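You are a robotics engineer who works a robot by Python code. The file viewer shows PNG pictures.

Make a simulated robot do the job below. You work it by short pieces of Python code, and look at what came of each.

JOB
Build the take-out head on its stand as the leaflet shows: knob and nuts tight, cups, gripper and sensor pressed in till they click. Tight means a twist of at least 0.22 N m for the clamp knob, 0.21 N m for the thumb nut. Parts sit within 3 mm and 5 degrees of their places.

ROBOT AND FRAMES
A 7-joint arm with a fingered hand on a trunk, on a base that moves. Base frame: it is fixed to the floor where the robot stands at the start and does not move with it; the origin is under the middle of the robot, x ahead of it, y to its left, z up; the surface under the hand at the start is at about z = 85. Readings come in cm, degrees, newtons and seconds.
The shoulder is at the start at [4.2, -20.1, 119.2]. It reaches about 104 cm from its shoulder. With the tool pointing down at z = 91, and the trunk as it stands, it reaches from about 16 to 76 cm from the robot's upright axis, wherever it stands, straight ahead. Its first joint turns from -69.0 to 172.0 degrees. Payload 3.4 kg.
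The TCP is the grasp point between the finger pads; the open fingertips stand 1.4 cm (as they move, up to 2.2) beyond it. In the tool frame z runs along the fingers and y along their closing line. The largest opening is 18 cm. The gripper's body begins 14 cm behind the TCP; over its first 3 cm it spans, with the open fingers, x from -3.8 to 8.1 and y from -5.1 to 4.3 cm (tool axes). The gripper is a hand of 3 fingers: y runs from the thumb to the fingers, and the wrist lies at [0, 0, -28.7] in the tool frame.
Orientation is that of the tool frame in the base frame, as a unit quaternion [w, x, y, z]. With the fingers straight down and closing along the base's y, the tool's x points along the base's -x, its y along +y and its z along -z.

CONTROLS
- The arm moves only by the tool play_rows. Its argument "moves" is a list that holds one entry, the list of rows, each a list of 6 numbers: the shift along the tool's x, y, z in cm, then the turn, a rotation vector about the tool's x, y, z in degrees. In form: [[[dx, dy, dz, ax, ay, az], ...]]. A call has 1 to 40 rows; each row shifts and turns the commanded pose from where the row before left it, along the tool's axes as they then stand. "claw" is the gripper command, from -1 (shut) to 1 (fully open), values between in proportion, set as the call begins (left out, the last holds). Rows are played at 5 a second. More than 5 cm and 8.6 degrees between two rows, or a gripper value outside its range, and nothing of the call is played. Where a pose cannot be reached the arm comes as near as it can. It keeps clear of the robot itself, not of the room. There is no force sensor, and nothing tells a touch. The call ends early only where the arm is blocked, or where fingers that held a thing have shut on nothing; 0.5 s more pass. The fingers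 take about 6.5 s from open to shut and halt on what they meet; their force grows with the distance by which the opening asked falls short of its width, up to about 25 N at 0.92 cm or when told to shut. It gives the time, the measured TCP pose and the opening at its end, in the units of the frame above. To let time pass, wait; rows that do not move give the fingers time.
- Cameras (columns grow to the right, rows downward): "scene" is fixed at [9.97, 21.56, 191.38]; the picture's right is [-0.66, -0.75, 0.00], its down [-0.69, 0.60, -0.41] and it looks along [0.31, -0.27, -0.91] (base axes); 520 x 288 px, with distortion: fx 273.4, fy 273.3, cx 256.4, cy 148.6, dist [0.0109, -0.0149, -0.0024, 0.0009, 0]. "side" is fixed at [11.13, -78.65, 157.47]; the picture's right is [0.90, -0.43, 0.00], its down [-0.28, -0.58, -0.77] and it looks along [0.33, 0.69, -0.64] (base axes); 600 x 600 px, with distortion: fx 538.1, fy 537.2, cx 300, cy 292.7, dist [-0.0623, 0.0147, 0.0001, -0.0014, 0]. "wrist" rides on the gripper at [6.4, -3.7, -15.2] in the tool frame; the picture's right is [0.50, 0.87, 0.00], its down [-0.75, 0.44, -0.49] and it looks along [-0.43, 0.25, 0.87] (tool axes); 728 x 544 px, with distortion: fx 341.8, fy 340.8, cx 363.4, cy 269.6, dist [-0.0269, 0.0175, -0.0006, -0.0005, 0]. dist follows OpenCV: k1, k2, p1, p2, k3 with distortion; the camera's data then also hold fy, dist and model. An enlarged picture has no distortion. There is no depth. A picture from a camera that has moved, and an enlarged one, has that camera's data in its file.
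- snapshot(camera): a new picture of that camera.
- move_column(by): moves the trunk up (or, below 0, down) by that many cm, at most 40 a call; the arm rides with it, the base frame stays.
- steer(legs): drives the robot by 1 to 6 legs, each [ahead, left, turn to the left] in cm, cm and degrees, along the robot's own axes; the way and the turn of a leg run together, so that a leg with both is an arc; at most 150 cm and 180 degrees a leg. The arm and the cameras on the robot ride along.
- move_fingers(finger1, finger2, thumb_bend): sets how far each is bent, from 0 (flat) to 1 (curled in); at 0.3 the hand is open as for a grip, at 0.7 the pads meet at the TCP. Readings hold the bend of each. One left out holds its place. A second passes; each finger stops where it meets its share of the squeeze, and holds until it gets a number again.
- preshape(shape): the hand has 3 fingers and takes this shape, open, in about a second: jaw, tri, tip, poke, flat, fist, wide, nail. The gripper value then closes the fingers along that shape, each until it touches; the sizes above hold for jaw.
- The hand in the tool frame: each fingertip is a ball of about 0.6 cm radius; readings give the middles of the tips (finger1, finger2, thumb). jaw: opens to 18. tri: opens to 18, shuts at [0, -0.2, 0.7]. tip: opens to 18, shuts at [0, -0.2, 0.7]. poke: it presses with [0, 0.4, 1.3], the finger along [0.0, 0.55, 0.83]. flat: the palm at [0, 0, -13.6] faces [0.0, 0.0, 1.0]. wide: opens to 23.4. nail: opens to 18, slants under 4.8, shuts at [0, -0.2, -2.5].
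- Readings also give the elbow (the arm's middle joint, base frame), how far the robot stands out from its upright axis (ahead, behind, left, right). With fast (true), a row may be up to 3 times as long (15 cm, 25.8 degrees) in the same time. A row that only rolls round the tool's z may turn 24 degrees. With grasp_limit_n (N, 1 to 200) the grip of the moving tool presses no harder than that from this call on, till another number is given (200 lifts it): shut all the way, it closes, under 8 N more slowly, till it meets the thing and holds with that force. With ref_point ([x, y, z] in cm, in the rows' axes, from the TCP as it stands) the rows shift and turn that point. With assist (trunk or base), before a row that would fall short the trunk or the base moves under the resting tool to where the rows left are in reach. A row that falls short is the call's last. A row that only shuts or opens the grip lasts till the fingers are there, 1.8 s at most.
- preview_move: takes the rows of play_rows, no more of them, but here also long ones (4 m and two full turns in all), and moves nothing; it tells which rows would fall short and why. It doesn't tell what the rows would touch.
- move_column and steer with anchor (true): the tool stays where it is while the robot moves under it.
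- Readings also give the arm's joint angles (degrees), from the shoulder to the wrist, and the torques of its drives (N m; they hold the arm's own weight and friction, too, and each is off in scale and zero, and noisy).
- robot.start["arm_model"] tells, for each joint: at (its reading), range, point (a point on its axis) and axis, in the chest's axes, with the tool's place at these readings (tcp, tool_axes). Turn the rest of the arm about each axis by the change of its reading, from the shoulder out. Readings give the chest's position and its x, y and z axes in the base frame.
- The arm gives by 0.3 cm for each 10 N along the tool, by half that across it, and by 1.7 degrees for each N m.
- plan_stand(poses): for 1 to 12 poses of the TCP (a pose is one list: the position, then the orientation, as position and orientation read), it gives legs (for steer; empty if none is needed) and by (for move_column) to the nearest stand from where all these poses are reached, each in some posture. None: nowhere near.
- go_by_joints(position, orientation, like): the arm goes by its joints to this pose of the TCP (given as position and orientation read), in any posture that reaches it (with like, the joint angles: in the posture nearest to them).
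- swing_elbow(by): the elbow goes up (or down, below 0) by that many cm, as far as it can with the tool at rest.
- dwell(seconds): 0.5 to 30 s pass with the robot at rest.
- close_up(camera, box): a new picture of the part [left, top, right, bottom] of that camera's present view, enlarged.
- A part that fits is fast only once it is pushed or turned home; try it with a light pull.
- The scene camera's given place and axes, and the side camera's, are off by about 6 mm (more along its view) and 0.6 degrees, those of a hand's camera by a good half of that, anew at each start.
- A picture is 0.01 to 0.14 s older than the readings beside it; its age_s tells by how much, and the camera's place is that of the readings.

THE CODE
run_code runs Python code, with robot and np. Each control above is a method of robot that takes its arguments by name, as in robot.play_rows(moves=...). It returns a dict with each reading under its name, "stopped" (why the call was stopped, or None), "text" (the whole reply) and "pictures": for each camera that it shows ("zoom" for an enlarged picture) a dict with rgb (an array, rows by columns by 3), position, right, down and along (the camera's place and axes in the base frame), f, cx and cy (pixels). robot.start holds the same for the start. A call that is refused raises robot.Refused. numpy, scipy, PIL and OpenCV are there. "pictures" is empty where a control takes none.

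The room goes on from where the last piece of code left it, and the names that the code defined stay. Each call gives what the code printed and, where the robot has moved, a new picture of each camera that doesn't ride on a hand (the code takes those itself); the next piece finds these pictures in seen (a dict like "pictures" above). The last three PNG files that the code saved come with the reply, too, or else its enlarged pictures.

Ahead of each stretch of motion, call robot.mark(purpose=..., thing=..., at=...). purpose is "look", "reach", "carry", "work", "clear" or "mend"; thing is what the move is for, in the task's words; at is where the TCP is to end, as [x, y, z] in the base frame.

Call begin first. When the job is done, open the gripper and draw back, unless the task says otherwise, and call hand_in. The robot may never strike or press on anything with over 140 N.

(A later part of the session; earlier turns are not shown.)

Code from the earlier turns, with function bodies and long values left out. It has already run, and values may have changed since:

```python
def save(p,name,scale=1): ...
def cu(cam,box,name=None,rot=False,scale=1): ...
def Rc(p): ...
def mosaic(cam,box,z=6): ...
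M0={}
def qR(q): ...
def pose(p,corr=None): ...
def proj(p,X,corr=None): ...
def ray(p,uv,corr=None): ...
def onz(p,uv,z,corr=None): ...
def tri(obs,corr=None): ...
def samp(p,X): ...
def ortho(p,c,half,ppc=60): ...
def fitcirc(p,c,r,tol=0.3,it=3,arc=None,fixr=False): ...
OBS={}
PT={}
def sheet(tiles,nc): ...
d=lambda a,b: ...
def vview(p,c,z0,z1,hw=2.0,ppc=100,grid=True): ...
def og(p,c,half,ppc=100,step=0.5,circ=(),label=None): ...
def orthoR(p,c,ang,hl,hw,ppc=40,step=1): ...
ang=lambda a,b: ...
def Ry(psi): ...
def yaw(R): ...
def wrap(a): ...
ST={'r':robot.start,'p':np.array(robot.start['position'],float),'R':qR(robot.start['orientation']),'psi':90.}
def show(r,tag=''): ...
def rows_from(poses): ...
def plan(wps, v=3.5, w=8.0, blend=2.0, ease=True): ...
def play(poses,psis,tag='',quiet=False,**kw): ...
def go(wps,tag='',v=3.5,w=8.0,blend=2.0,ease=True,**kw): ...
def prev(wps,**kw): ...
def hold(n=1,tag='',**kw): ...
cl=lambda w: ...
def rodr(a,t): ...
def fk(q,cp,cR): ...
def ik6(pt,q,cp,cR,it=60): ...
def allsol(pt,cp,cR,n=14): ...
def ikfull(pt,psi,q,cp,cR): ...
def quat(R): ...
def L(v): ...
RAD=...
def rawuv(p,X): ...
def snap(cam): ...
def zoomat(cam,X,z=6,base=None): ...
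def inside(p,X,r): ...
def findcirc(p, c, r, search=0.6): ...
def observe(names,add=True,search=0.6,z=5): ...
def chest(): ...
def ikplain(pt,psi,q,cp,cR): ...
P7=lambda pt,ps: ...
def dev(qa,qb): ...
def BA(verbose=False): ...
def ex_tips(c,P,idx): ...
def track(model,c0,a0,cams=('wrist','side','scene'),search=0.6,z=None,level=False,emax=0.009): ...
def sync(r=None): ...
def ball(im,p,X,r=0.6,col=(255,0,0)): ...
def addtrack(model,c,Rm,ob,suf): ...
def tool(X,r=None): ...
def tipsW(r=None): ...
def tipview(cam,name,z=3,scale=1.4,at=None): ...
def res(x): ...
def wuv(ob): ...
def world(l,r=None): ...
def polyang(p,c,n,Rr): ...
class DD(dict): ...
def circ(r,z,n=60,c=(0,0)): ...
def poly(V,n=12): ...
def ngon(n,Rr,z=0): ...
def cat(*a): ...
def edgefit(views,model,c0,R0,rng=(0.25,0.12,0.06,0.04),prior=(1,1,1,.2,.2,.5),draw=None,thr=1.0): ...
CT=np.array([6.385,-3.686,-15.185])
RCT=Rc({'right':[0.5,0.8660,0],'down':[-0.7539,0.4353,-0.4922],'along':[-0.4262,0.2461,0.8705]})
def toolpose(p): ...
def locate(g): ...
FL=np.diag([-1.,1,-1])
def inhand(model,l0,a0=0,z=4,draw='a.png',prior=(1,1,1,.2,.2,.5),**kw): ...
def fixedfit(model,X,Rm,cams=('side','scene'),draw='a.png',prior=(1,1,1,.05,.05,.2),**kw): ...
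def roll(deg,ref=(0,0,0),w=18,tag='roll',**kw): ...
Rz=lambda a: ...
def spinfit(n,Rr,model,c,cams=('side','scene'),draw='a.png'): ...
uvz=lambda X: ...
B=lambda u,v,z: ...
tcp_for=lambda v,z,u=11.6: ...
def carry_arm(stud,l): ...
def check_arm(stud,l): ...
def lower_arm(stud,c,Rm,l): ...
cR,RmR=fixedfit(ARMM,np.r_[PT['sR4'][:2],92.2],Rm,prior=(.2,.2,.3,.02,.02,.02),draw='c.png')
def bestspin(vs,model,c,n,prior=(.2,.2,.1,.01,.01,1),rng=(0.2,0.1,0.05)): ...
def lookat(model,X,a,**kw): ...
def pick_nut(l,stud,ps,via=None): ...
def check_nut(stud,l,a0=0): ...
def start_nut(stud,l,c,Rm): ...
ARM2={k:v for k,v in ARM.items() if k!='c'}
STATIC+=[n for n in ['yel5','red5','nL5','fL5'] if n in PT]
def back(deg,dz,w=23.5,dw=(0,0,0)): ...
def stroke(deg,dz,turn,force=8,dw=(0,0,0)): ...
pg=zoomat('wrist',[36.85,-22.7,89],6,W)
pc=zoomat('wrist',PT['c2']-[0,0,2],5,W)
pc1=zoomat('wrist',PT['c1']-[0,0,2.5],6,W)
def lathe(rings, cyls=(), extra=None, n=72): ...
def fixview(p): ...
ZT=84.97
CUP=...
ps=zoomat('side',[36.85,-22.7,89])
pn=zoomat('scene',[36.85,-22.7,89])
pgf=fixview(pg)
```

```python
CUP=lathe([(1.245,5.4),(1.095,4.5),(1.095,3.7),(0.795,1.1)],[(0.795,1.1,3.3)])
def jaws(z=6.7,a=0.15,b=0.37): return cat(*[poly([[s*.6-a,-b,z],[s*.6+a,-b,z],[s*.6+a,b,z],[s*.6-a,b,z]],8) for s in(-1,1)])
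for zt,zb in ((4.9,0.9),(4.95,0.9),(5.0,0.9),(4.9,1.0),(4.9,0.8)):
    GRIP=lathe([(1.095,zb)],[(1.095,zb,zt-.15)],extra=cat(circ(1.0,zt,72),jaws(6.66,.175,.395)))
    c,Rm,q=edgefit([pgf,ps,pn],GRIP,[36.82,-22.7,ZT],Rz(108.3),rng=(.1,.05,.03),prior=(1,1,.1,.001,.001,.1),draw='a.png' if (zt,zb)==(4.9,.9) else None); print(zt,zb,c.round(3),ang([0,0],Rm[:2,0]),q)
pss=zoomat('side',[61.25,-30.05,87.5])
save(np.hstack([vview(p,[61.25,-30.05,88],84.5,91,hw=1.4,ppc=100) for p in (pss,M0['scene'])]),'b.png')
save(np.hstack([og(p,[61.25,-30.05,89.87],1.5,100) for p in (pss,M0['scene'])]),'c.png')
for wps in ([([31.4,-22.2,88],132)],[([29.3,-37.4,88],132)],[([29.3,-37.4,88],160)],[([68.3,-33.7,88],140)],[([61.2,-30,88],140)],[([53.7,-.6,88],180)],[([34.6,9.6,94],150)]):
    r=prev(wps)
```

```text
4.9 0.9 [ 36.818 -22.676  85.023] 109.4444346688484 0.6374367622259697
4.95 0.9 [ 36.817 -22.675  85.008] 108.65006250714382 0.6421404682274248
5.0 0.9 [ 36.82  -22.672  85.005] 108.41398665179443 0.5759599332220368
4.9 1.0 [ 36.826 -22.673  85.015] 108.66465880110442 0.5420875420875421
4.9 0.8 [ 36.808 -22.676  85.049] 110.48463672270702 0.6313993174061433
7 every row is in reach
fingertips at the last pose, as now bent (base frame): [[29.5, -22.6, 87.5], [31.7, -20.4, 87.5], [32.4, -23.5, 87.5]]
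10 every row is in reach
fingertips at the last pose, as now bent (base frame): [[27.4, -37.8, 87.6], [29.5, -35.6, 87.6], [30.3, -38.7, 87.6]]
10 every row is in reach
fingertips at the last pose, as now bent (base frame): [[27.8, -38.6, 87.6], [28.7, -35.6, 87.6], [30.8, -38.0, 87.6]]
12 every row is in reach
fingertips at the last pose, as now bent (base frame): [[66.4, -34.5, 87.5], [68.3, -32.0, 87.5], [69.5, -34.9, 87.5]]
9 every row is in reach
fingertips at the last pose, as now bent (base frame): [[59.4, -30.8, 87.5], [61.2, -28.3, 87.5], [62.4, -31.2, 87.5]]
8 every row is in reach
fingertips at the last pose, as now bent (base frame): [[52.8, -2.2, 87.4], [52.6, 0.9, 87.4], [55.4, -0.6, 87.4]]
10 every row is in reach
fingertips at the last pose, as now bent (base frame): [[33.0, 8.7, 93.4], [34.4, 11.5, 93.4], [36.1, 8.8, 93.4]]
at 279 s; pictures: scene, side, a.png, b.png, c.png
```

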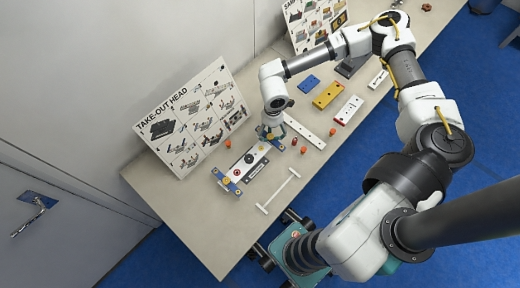

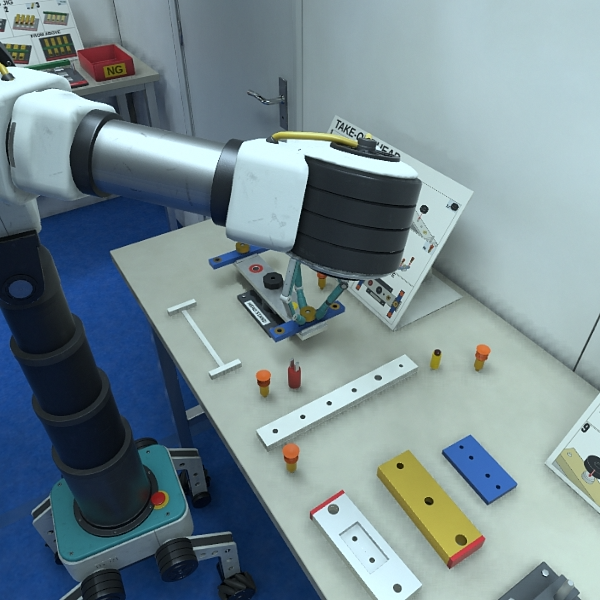

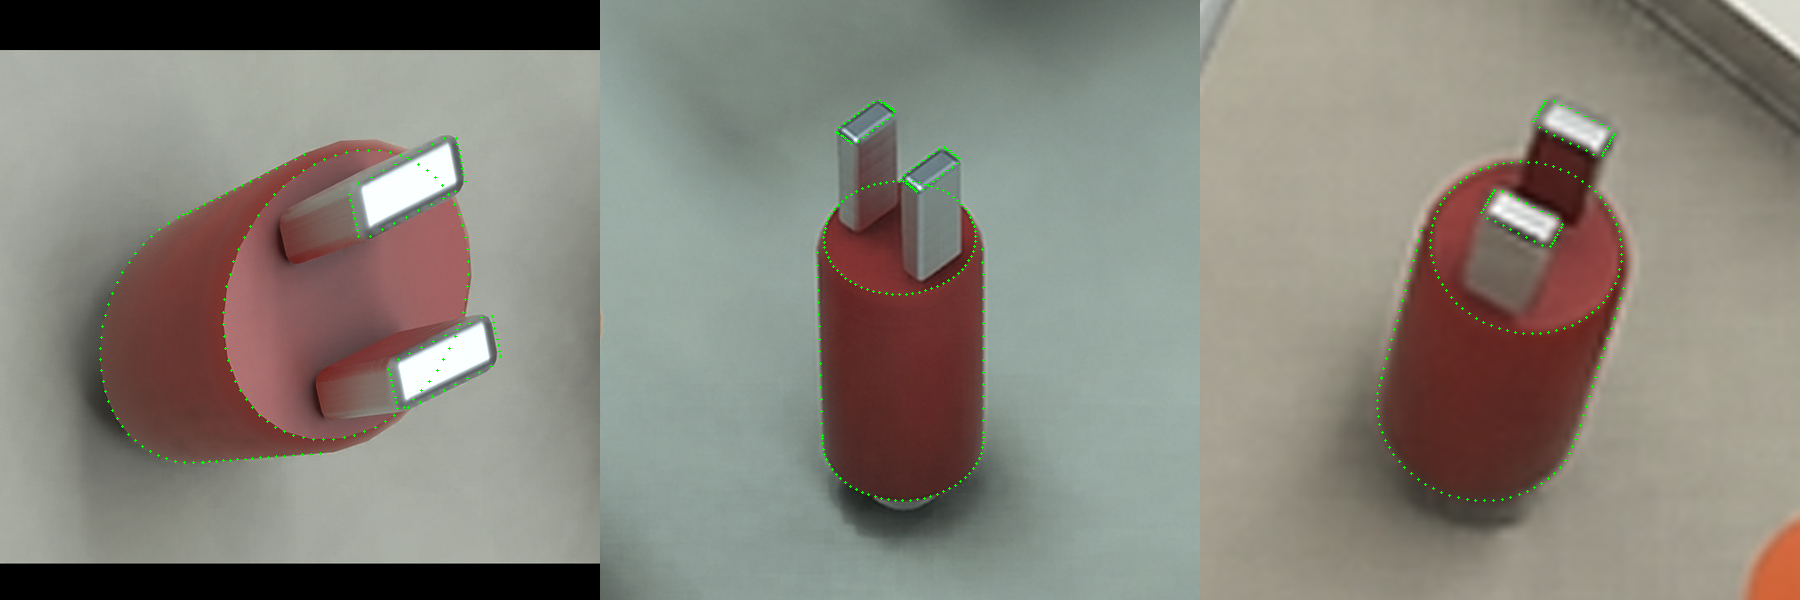

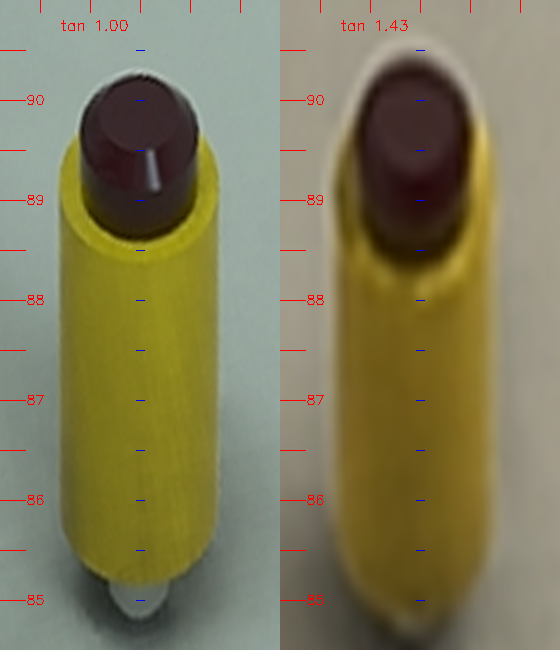

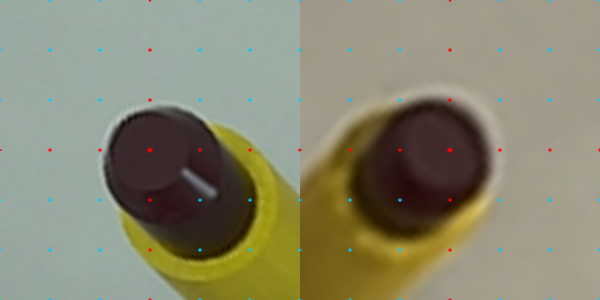

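```python
GRIP=lathe([(1.095,.93)],[(1.095,.93,4.85)],extra=cat(circ(1.0,5.0,72),jaws(6.68,.175,.395)))
PT['grip']=np.array([36.82,-22.675,ZT+6.7]); GYAW=108.6
OFF=np.array([-0.13,-0.10,0.13])  # true - commanded
robot.mark(purpose='clear',thing='right thumb nut',at=(ST['p']+[0,0,2.6]).round(2).tolist())
hold(1,'open',claw=cl(4.0))
c=PT['c2']-OFF
robot.mark(purpose='reach',thing='first cup',at=[round(c[0],2),round(c[1],2),87.85])
go([(np.r_[ST['p'][:2],97.3],144),(np.r_[c[:2],96.3],132),(np.r_[c[:2],92.4],132)],'over c2',v=3.0,blend=1.5)
g=observe(STATIC,z=3.5); locate(g)
cR_,RmR,obR=track(ARM2,cR,6.8,search=0.25,level=True)
save(snap('wrist'),'a.png')
```

```text
open t 280.1 pos [43.2, -14.44, 93.89] err [-0.37 -0.01  0.19] rot err [-0.36  0.2  -0.25] psi 144.0 w 3.97 stop None
   q [83.3, 45.1, -106.6, 105.6, -101.0, 71.3, 99.4] tq [20.17, 0.45, 8.23, 2.65, 0.93, -0.08, 0.11] tips [[2.36, 1.33, 0.71], [-2.36, 1.4, 0.79], [0.01, -2.72, 0.68]]
over c2 t 282.4 pos [31.35, -22.1, 92.63] err [-0.16 -0.02  0.23] rot err [ 0.15 -0.07 -0.06] psi 132.0 w 3.97 stop None
   q [82.0, 63.0, -112.0, 125.8, -111.4, 69.2, 115.6] tq [13.7, 1.43, 6.7, 3.86, 0.78, -0.12, 0.19] tips [[2.36, 1.33, 0.71], [-2.36, 1.4, 0.79], [0.01, -2.72, 0.68]]
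seen {'w2': [-0.22, 0.06], 'w3': [-0.2, 0.07], 'w4': [-0.18, 0.08], 'w5': [-0.15, 0.09], 'w6': [-0.12, 0.1], 'pin': [-0.18, -0.08], 'c2': [-0.12, 0.03], 'yel5': [-0.17, -0.06]}
true TCP [ 31.22 -22.17  92.53] true-reading [ 0.11 -0.08  0.12] true-cmd [-0.29 -0.08  0.13] rot true-cmd [-0.   -0.04 -0.1 ] worst 1.8
centre [ 43.43 -14.62  92.11] angle 6.88 slope 0.00
   [('n', 'wrist', [-0.16, 0.04]), ('n', 'scene', [-0.0, -0.0]), ('f', 'scene', [0.01, -0.0])]
at 282 s; pictures: scene, side, a.png
```

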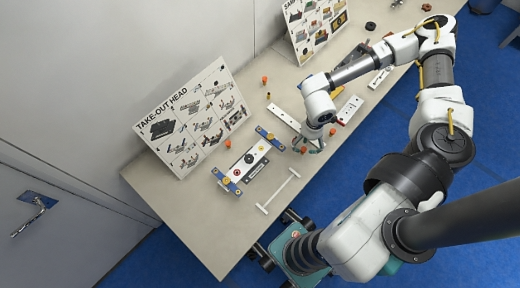

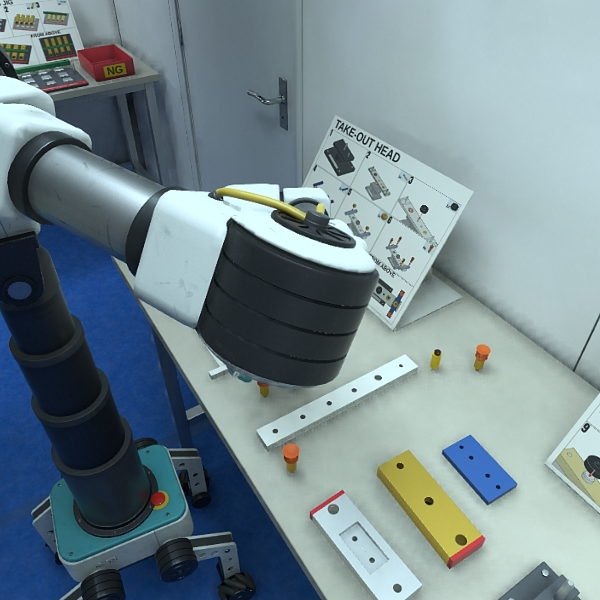

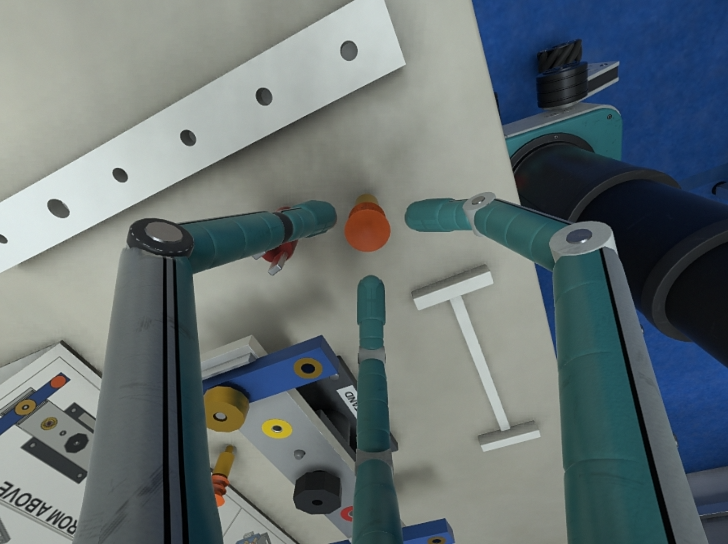

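```python
def ringat(X,r,z=5,search=0.25):
    p=fixview(zoomat('wrist',X,z)); c,rr,e=findcirc(p,np.array(X,float),r,search); print('ring',c.round(3),'r %.3f e %.4f'%(rr,e)); return c,p
print(ARM2)
nR=np.r_[(cR_+RmR@ARM2['n'][0])[:2],92.16]; c_,p_=ringat(nR,0.9)
T,R=ST['true']; OFF=T-ST['p']
l,Rl=lookat(CUP,np.r_[PT['c2'][:2],ZT],0,prior=(1,1,.03,.002,.002,.001)); print('cup from tool',(R@(l+Rl@[0,0,2.25])).round(3))
HG=2.25+0.7
tgt=np.r_[PT['c2'][:2],ZT+HG]-OFF; print(tgt-ST['p'])
go([(np.r_[tgt[:2],91.5],132),(tgt,132)],'down',v=1.5,blend=.5)
ST0=[n for n in STATIC]
g=observe([n for n in STATIC],z=3.5); locate(g)
l,Rl=lookat(CUP,np.r_[PT['c2'][:2],ZT],0,prior=(1,1,.03,.002,.002,.001),draw='b.png'); print('grip point in tool',(l+Rl@[0,0,2.25]).round(3))
save(snap('wrist'),'a.png'); tipview('scene','c.png',z=5)
```

```text
{'n': ([-6, 0, 0.03], 0.9), 'f': ([6, 0, 0.03], 0.9)}
ring [ 37.468 -15.283  92.16 ] r 0.899 e 0.0015
in tool [-0.089 -0.125  7.526] axis tilt deg [-0. -0.] spin -42.0 inliers 0.96
cup from tool [ 0.153 -0.034 -5.276]
[ 0.15695504 -0.01881642 -4.60684532]
down t 284.2 pos [31.49, -22.15, 87.97] err [-0.17 -0.05  0.18] rot err [ 0.15 -0.07 -0.06] psi 132.0 w 3.97 stop None
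   q [76.8, 60.7, -112.9, 121.3, -115.6, 65.2, 115.8] tq [14.32, 2.24, 6.33, 4.65, 0.78, -0.16, 0.15] tips [[2.36, 1.33, 0.71], [-2.36, 1.4, 0.79], [0.01, -2.72, 0.68]]
seen {'w3': [-0.01, 0.03], 'w4': [-0.01, 0.04], 'w5': [-0.01, 0.05], 'w6': [0.0, 0.06], 'pin': [0.07, 0.09], 'c2': [0.01, 0.06], 'yel5': [0.07, 0.08]}
true TCP [ 31.43 -22.3   87.95] true-reading [-0.01 -0.06 -0.01] true-cmd [-0.23 -0.19  0.16] rot true-cmd [ 0.   -0.01 -0.08] worst 1.2
in tool [-0.022  0.109  2.95 ] axis tilt deg [0.03 0.01] spin -42.0 inliers 0.96
grip point in tool [-0.021  0.109  0.7  ]
at 284 s; pictures: scene, side, b.png, a.png, c.png
```

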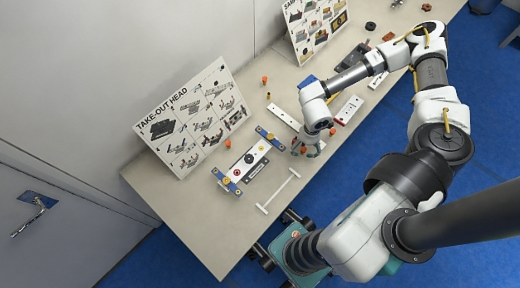

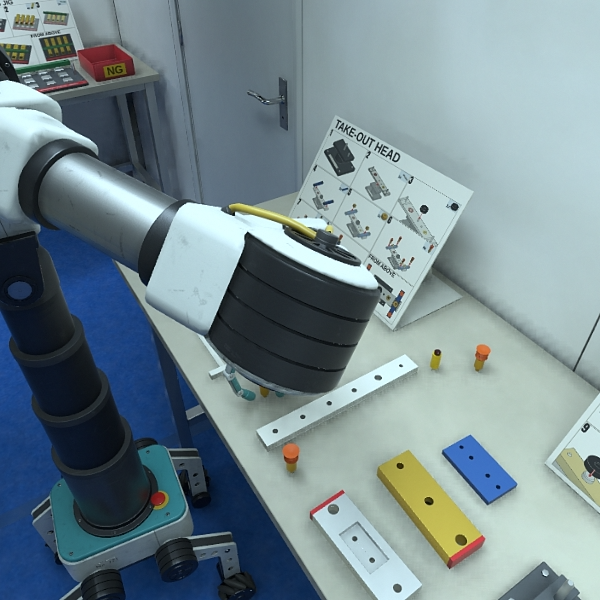

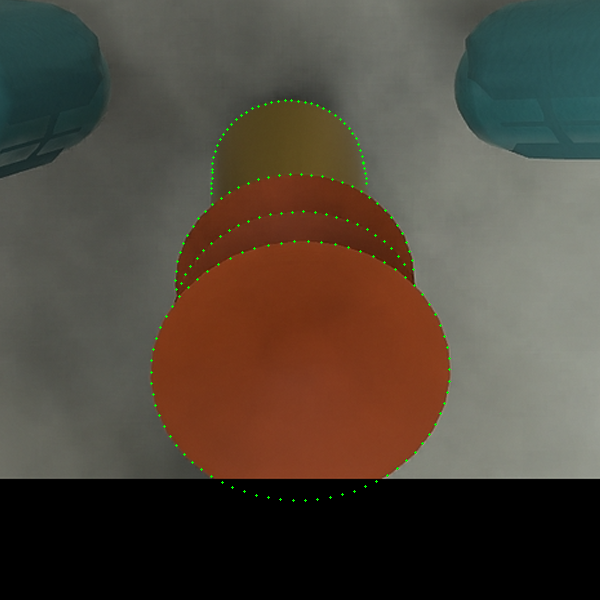

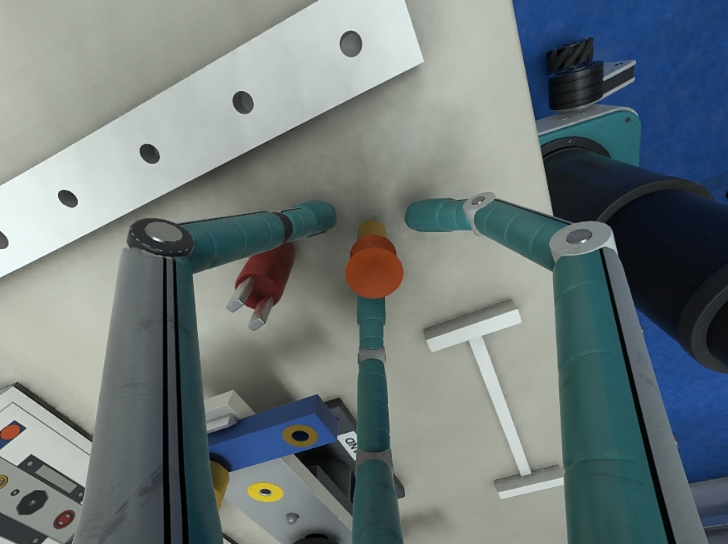

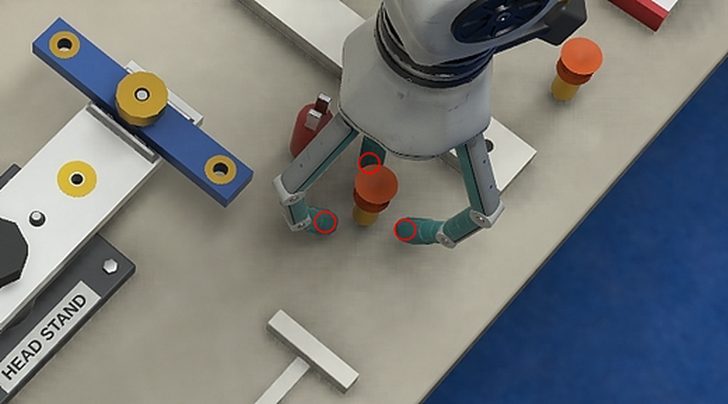

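```python
def close_on(l,Rl,h,force=7,tag='close'):
    d=ST['R']@np.r_[(l+Rl@[0,0,h])[:2],0]
    if np.linalg.norm(d)>0.06:
        P=ST['p']+d; play([(P,ST['R'])]*8,[ST['psi']]*8,tag=tag,claw=-1,grasp_limit_n=force)
    else: hold(1,tag,claw=-1,grasp_limit_n=force)
def held(model,l0,hc=3.0,a0=0,z=3.5,draw='a.png',prior=(1,1,1,.2,.2,.001),Rl0=None,**kw):
    W=snap('wrist'); T,R=toolpose(W); l0=np.array(l0,float); Rl0=FL@Rz(a0) if Rl0 is None else Rl0
    p=zoomat('wrist',T+R@(l0+Rl0@[0,0,hc]),z,W); T,R=toolpose(p)
    c,Rm,q=edgefit([p],model,T+R@l0,R@Rl0,draw=draw,prior=prior,**kw)
    l=R.T@(c-T); Rl=R.T@Rm; print('peg tip in tool',l.round(3),'axis tilt (tool) deg',np.degrees(Rl[:2,2]).round(2),'spin %.1f'%ang([0,0],(FL@Rl)[:2,0]),'inliers %.2f'%q); return l,Rl
close_on(l,Rl,2.25)
l,Rl=held(CUP,[0,0,2.95])
```

```text
close t 285.9 pos [31.51, -21.97, 87.9] err [-0.1   0.04  0.11] rot err [ 0.15 -0.07 -0.06] psi 132.0 w 1.33 stop None
   q [76.8, 60.5, -112.9, 121.2, -115.7, 65.2, 116.0] tq [14.46, 2.27, 6.55, 4.52, 0.87, -0.08, 0.16] tips [[1.06, 0.73, 0.75], [-1.01, 0.63, 0.67], [0.03, -1.14, 0.67]]
peg tip in tool [ 0.111 -0.017  2.814] axis tilt (tool) deg [-0.98  0.58] spin -0.0 inliers 0.91
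at 286 s; pictures: scene, side, a.png
```

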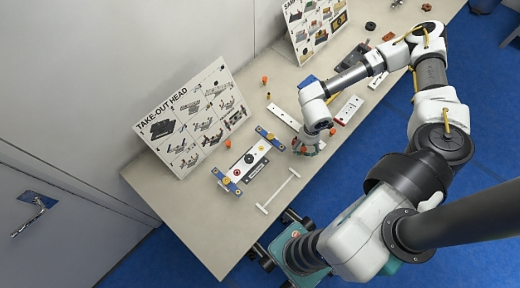

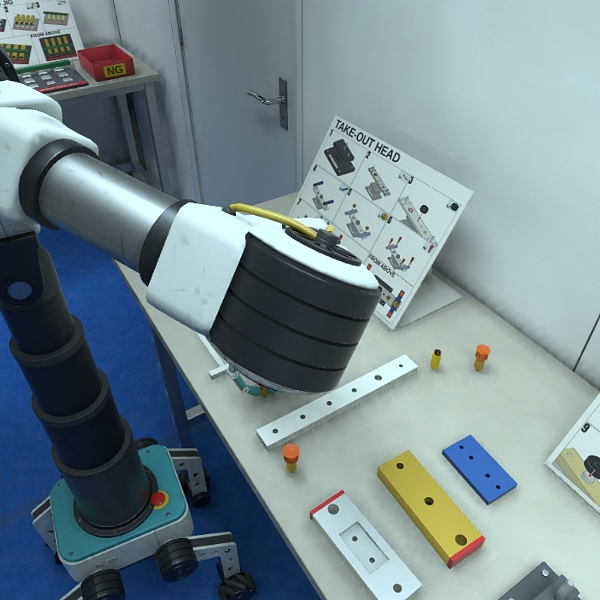

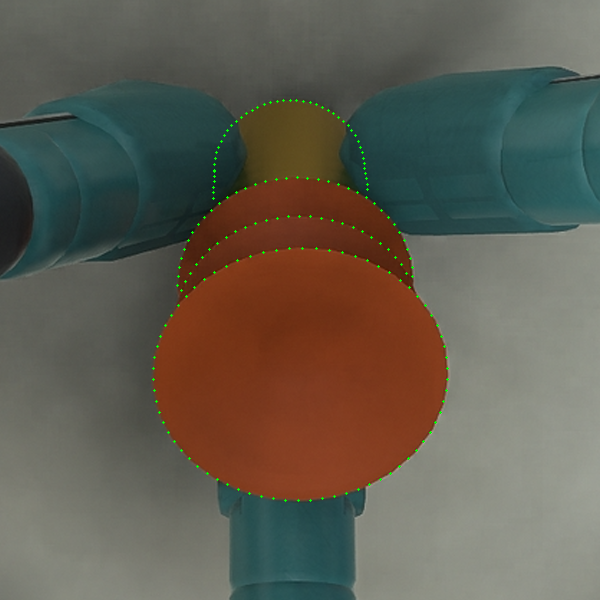

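```python
STATIC.remove('c2')
g=observe(STATIC,z=3.5); T=locate(g)
for rr in (1.245,1.25,1.255):
    M_=lathe([(rr,5.4),(rr-.15,4.5),(rr-.15,3.7),(rr-.45,1.1)])
    l,Rl=held(M_,[0,0,T[2]-ZT],prior=(1,1,.005,.2,.2,.001)); l,Rl=held(M_,[0,0,T[2]-ZT])
```

```text
seen {'w3': [0.1, 0.08], 'w4': [0.08, 0.08], 'w5': [0.08, 0.08], 'w6': [0.08, 0.09], 'pin': [0.05, 0.03], 'yel5': [0.08, 0.06]}
true TCP [ 31.42 -22.19  87.88] true-reading [-0.08 -0.09  0.01] true-cmd [-0.19 -0.18  0.09] rot true-cmd [ 0.01 -0.11 -0.08] worst 1.2
peg tip in tool [0.089 0.008 2.911] axis tilt (tool) deg [-1.16  0.57] spin -0.0 inliers 0.66
peg tip in tool [ 0.115 -0.017  2.811] axis tilt (tool) deg [-1.02  0.55] spin -0.0 inliers 0.93
peg tip in tool [0.081 0.006 2.912] axis tilt (tool) deg [-1.12  0.62] spin -0.0 inliers 0.82
peg tip in tool [ 0.098 -0.004  2.857] axis tilt (tool) deg [-1.07  0.58] spin -0.0 inliers 0.91
peg tip in tool [0.072 0.005 2.914] axis tilt (tool) deg [-1.08  0.67] spin -0.0 inliers 0.90
peg tip in tool [0.08  0.01  2.904] axis tilt (tool) deg [-1.12  0.58] spin -0.0 inliers 0.91
at 286 s; pictures: a.png
```

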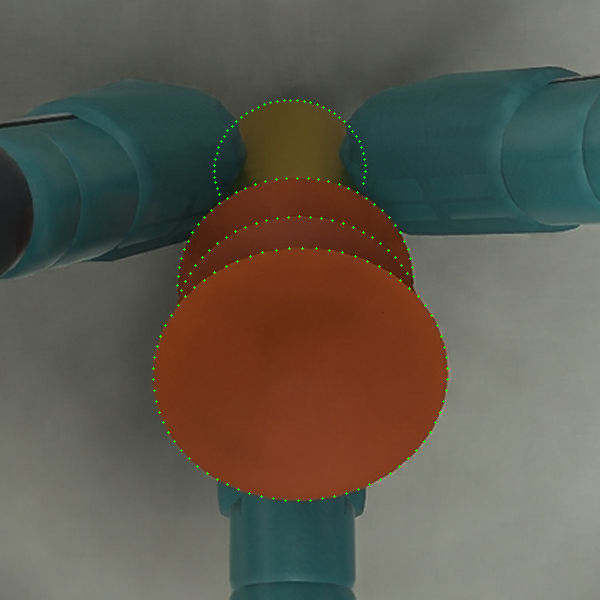

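```python
CUPH=lathe([(1.255,5.4),(1.105,4.5),(1.105,3.7),(0.805,1.1)])
PT['nR5']=np.array([37.47,-15.29,92.16]); RAD['nR5']=0.9; OBS['nR5']=[]
PT['fR5']=np.array([49.38,-13.85,92.16]); RAD['fR5']=0.9; OBS['fR5']=[]
OFF=np.array([-0.17,-0.13,0.12])
tgt=PT['nR5']+[0,0,0.6]-Ry(132)@l-OFF
robot.mark(purpose='carry',thing='first cup',at=(tgt-[0,0,1.7]).round(2).tolist())
go([(np.r_[ST['p'][:2],96.3],132),(np.r_[tgt[:2],96.8],132),(tgt,132)],'carry',v=2.5,blend=2,claw=-1,grasp_limit_n=12)
def hover(model,sock,l,Rl,hc=3.0,rad=None):
    g=observe([n for n in STATIC if n!=sock],z=3.5); T=locate(g); R=ST['true'][1]
    l,Rl=held(model,l,hc=hc,Rl0=Rl,prior=(1,1,.05,.2,.2,.001 if model is not GRIP else .2))
    c,p=ringat(PT[sock],rad or RAD[sock],6,0.2); tip=T+R@l
    print('peg tip',tip.round(3),'minus socket (map)',(tip-PT[sock]).round(3),'minus socket (seen)',(tip-c).round(3),'lean',np.degrees((R@Rl)[:2,2]).round(2))
    save(og(p,PT[sock],1.6,180,circ=(0.42,RAD[sock])),'b.png')
    return l,Rl,tip,c
l,Rl,tip,c=hover(CUPH,'nR5',l,Rl)
save(snap('wrist'),'c.png')
```

```text
carry t 288.4 pos [37.48, -14.97, 95.74] err [-0.23  0.14  0.2 ] rot err [-0.08  0.21 -0.06] psi 132.0 w 1.33 stop None
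   q [84.8, 49.5, -107.3, 117.2, -103.3, 73.0, 118.3] tq [17.89, 1.16, 7.81, 3.18, 0.89, -0.12, 0.15] tips [[1.1, 0.61, 0.72], [-0.87, 0.61, 0.69], [-0.02, -1.22, 0.6]]
seen {'w1': [-0.12, 0.15], 'w2': [-0.12, 0.16], 'pin': [-0.09, 0.13], 'c1': [-0.1, 0.12], 'yel5': [-0.1, 0.12], 'nL5': [-0.08, 0.11]}
true TCP [ 37.47 -15.13  95.68] true-reading [ 0.09 -0.14  0.03] true-cmd [-0.24 -0.02  0.14] rot true-cmd [-0.04  0.18 -0.07] worst 2.0
peg tip in tool [ 6.700e-02 -1.000e-03  2.885e+00] axis tilt (tool) deg [-0.04  0.45] spin 0.0 inliers 0.92
ring [ 37.452 -15.292  92.16 ] r 0.887 e 0.0067
peg tip [ 37.41  -15.178  92.798] minus socket (map) [-0.06   0.112  0.638] minus socket (seen) [-0.041  0.114  0.638] lean [-0.08  0.4 ]
at 288 s; pictures: scene, side, a.png, b.png, c.png
```

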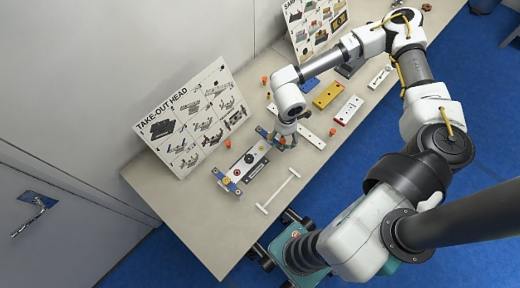

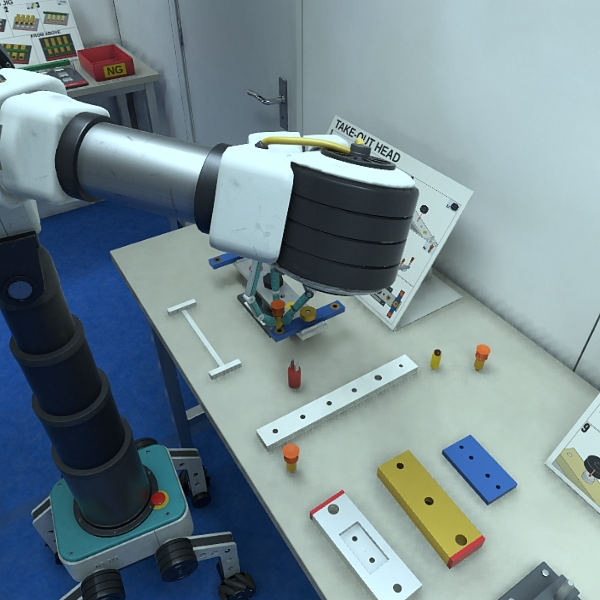

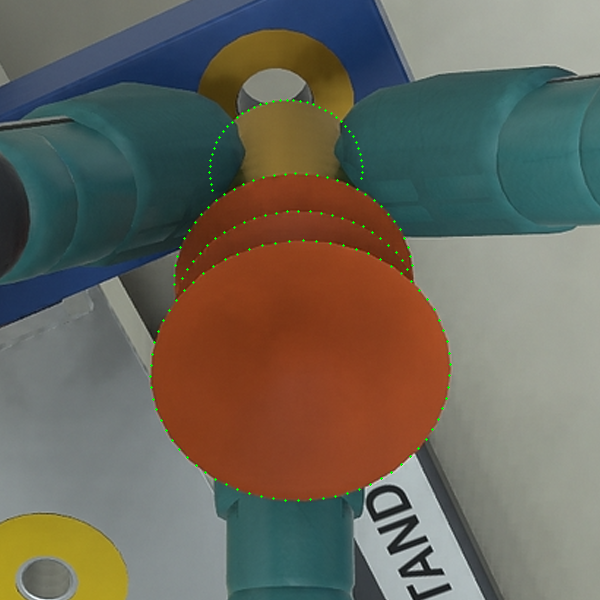

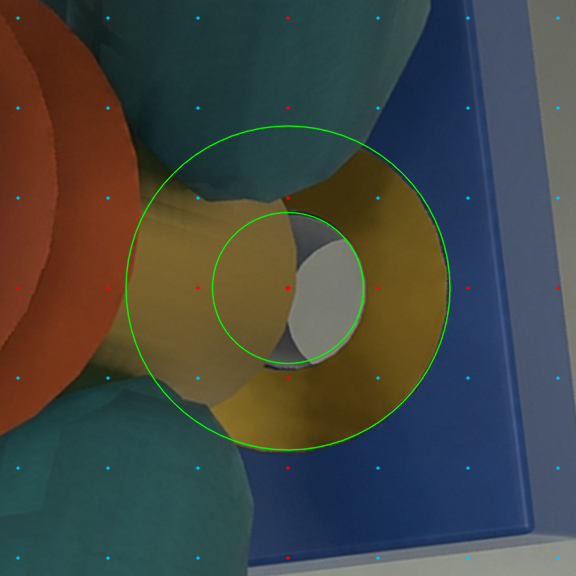

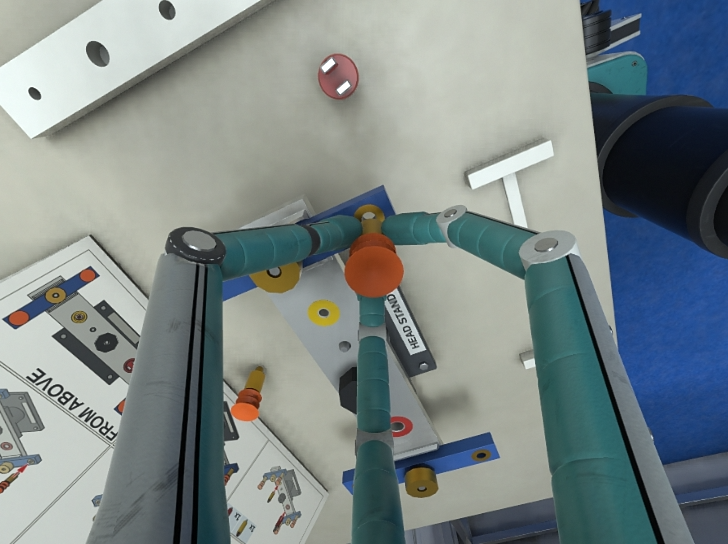

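```python
def state(model,sock,l,Rl,peg,hc=3.0,zp=0.3,draw='a.png'):
    g=observe([n for n in STATIC if n!=sock],add=False,z=3.5); T=locate(g); R=ST['true'][1]
    l,Rl=held(model,l,hc=hc,Rl0=Rl,prior=(1,1,zp,.2,.2,.001 if model is not GRIP else .2),draw=draw); tip=T+R@l; ax=(R@Rl)[:,2]
    print('shoulder minus socket',(tip+ax*peg-PT[sock]).round(3),'lean',np.degrees(ax[:2]).round(2),'yaw %.1f'%ang([0,0],(R@Rl)[:2,0]))
    return l,Rl,tip
d=c-tip; P=ST['p']+[d[0],d[1],0]
go([(P+[0,0,-0.25],132),(P+[0,0,d[2]-0.55],132)],'enter',v=0.35,blend=.1)
l,Rl,tip=state(CUPH,'nR5',l,Rl,1.1)
cc,Rm=fixedfit(CUP,tip,np.eye(3),draw='b.png',prior=(1,1,1,.05,.05,.001))
```

```text
enter t 290.0 pos [37.75, -15.12, 94.51] err [0.   0.11 0.15] rot err [ 0.07  0.15 -0.06] psi 132.0 w 1.28 stop None
   q [83.7, 49.5, -107.6, 116.3, -104.3, 72.1, 117.8] tq [18.32, 1.36, 7.46, 2.46, 0.51, 0.07, 0.06] tips [[1.03, 0.76, 0.67], [-0.87, 0.61, 0.69], [-0.02, -1.18, 0.59]]
seen {'w1': [-0.08, 0.05], 'w2': [-0.06, 0.05], 'pin': [-0.04, 0.01], 'c1': [-0.06, 0.0], 'yel5': [-0.05, -0.01], 'red5': [-0.03, -0.0], 'nL5': [-0.04, -0.02]}
true TCP [ 37.59 -15.32  94.61] true-reading [ 0.03 -0.02  0.05] true-cmd [-0.15 -0.09  0.25] rot true-cmd [ 0.08  0.18 -0.03] worst 1.0
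peg tip in tool [0.058 0.045 2.881] axis tilt (tool) deg [-0.15 -0.29] spin 0.0 inliers 0.94
shoulder minus socket [ 0.052 -0.031  0.669] lean [ 0.49 -0.19] yaw 42.0
fixed fit [ 37.515 -15.328  91.747] tilt [ 0.4 -0.5] spin 0.0 inl 0.84
at 290 s; pictures: scene, side, a.png, b.png
```

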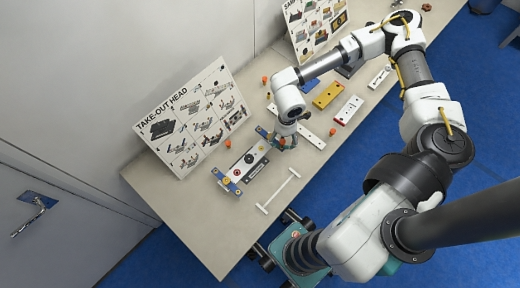

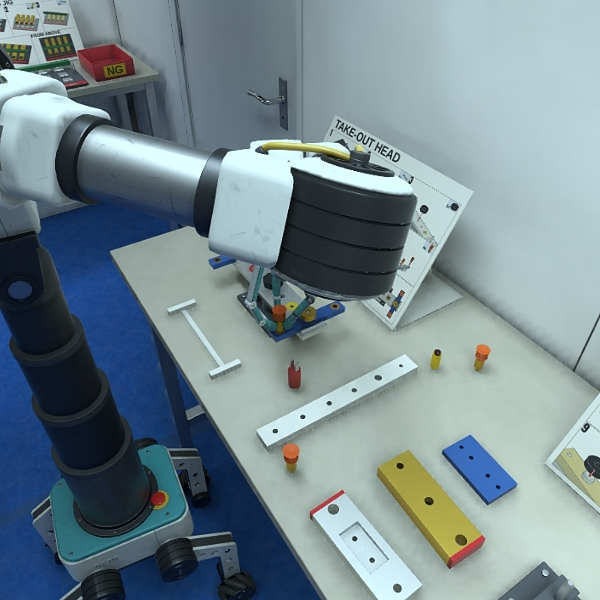

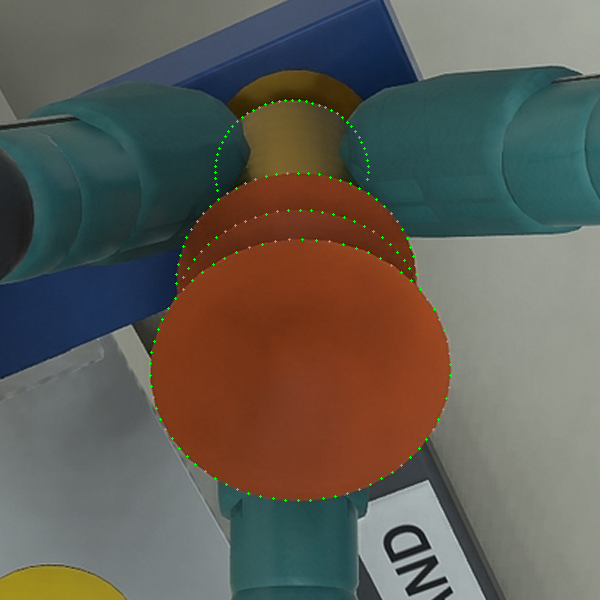

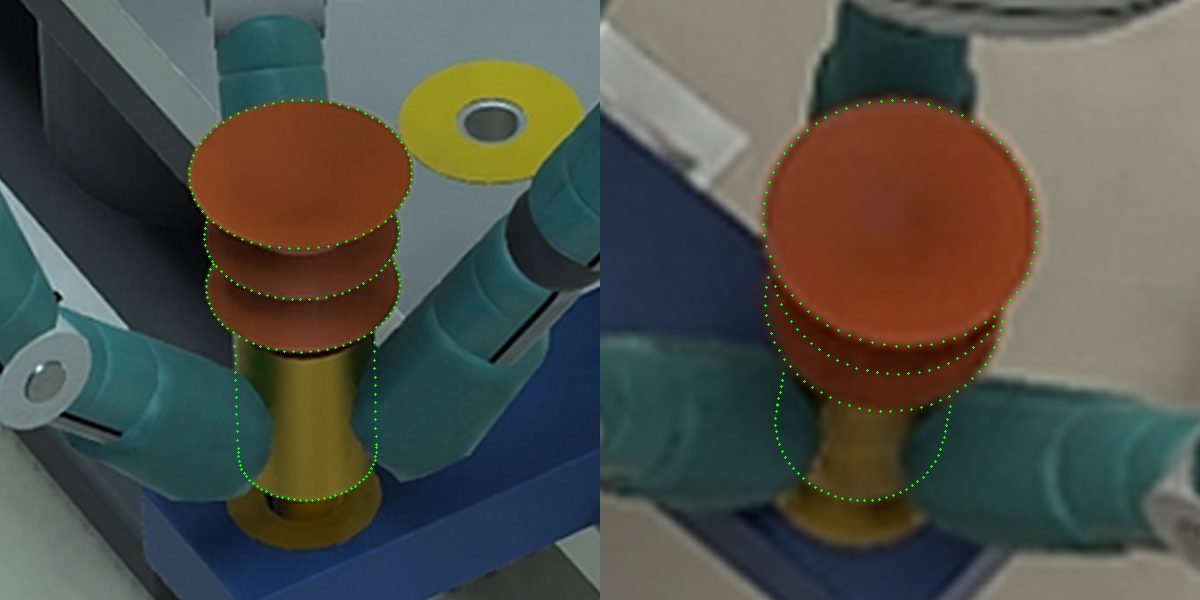

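```python
P=ST['p']+[-0.08,0.02,0]
robot.mark(purpose='work',thing='first cup',at=(P+[0,0,-1.0]).round(2).tolist())
go([(P+[0,0,-0.15],132),(P+[0,0,-1.0],132)],'press',v=0.25,blend=.05)
l,Rl,tip=state(CUPH,'nR5',l,Rl,1.1)
cc,Rm=fixedfit(CUP,tip,np.eye(3),draw='b.png',prior=(1,1,1,.05,.05,.001))
```

```text
press t 291.7 pos [37.58, -15.16, 93.89] err [-0.09  0.05  0.53] rot err [ 0.    0.   -0.06] psi 132.0 w 1.28 stop None
   q [82.9, 49.3, -107.8, 115.9, -105.1, 71.5, 117.9] tq [15.51, 2.45, 5.99, 2.55, 0.23, 0.06, 0.12] tips [[1.03, 0.76, 0.67], [-0.87, 0.61, 0.69], [-0.02, -1.18, 0.59]]
seen {'w1': [-0.11, 0.09], 'w2': [-0.14, 0.08], 'pin': [-0.16, 0.2], 'c1': [-0.09, 0.24], 'yel5': [-0.16, 0.16], 'red5': [-0.16, 0.27], 'nL5': [-0.22, 0.31]}
true TCP [ 37.52 -15.28  93.87] true-reading [ 0.2  -0.09 -0.09] true-cmd [-0.15 -0.07  0.52] rot true-cmd [ 0.08  0.1  -0.08] worst 2.8
peg tip in tool [ 0.133 -0.071  2.788] axis tilt (tool) deg [-0.9   1.24] spin -0.0 inliers 0.51
shoulder minus socket [-0.005 -0.096  0.024] lean [-0.06  1.44] yaw 41.9
fixed fit [ 37.405 -15.41   91.075] tilt [0.7 1. ] spin -0.0 inl 0.74
at 292 s; pictures: scene, side, a.png, b.png
```

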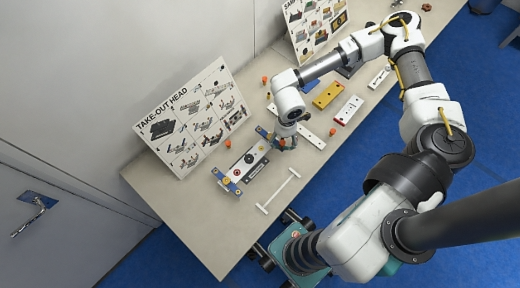

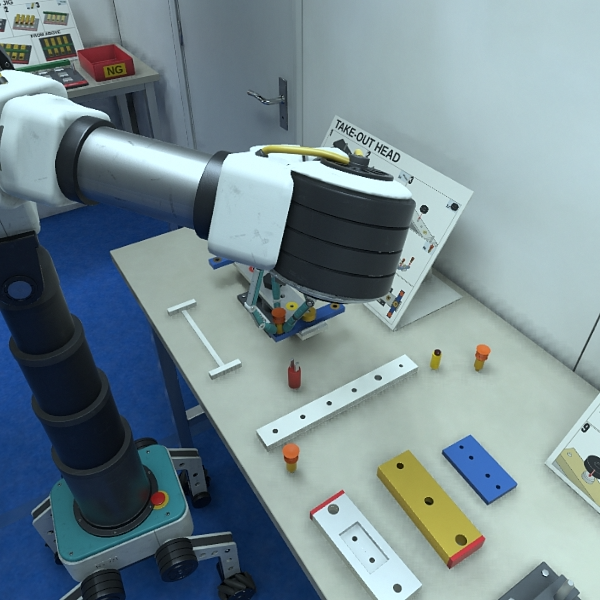

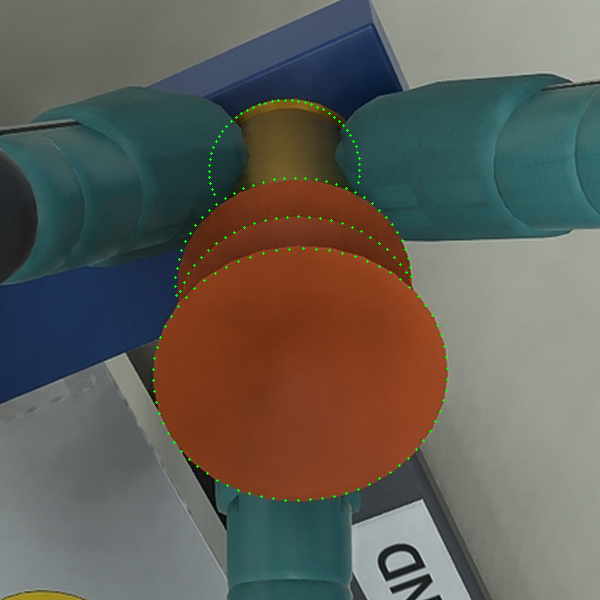

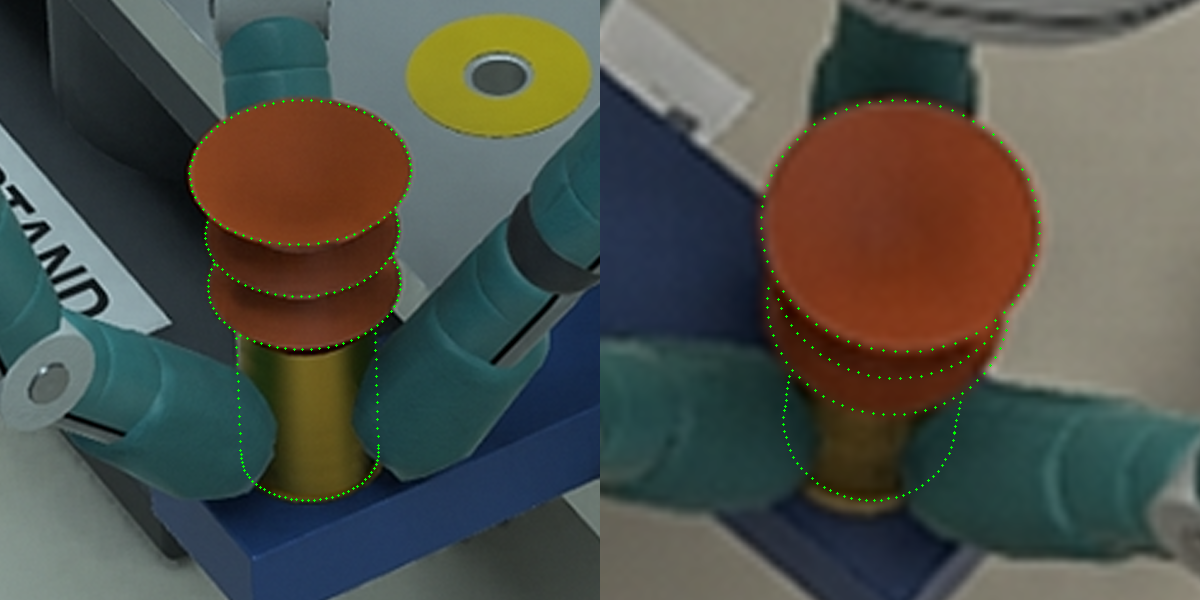

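```python
CUPT=lathe([(1.255,5.4),(1.105,4.5),(1.105,3.7)])
CUPS=lathe([(1.255,5.4),(1.105,4.5),(1.105,3.7),(0.9,1.11)])
l1,Rl1,tip=state(CUPS,'nR5',np.array([.06,.02,2.85]),FL,1.1)
l1,Rl1,tip=state(CUPT,'nR5',np.array([.06,.02,2.85]),FL,1.1)
cc,Rm=fixedfit(CUPT,tip,np.eye(3),draw='b.png',prior=(1,1,1,.001,.001,.001))
p=zoomat('side',PT['nR5']); save(vview(p,PT['nR5'],90.8,94.5,hw=1.8,ppc=200),'c.png')
```

```text
seen {'w1': [-0.11, 0.09], 'w2': [-0.14, 0.08], 'pin': [-0.16, 0.2], 'c1': [-0.09, 0.24], 'yel5': [-0.16, 0.16], 'nL5': [-0.22, 0.31]}
true TCP [ 37.52 -15.28  93.87] true-reading [ 0.2  -0.09 -0.09] true-cmd [-0.15 -0.07  0.52] rot true-cmd [ 0.08  0.1  -0.09] worst 2.8
peg tip in tool [0.052 0.028 2.82 ] axis tilt (tool) deg [-0.1   0.22] spin -0.0 inliers 0.95
shoulder minus socket [-0.009  0.007 -0.007] lean [0.02 0.15] yaw 41.9
seen {'w1': [-0.11, 0.09], 'w2': [-0.14, 0.08], 'pin': [-0.16, 0.2], 'c1': [-0.09, 0.24], 'yel5': [-0.16, 0.16], 'red5': [-0.16, 0.27], 'nL5': [-0.22, 0.31]}
true TCP [ 37.52 -15.28  93.87] true-reading [ 0.2  -0.09 -0.09] true-cmd [-0.15 -0.07  0.52] rot true-cmd [ 0.08  0.1  -0.08] worst 2.8
peg tip in tool [0.039 0.034 2.823] axis tilt (tool) deg [0.02 0.16] spin 0.0 inliers 0.96
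shoulder minus socket [-0.005  0.017 -0.01 ] lean [-0.03  0.02] yaw 41.9
fixed fit [ 37.467 -15.313  91.081] tilt [-0. -0.] spin -0.0 inl 0.92
at 292 s; pictures: a.png, b.png, c.png
```

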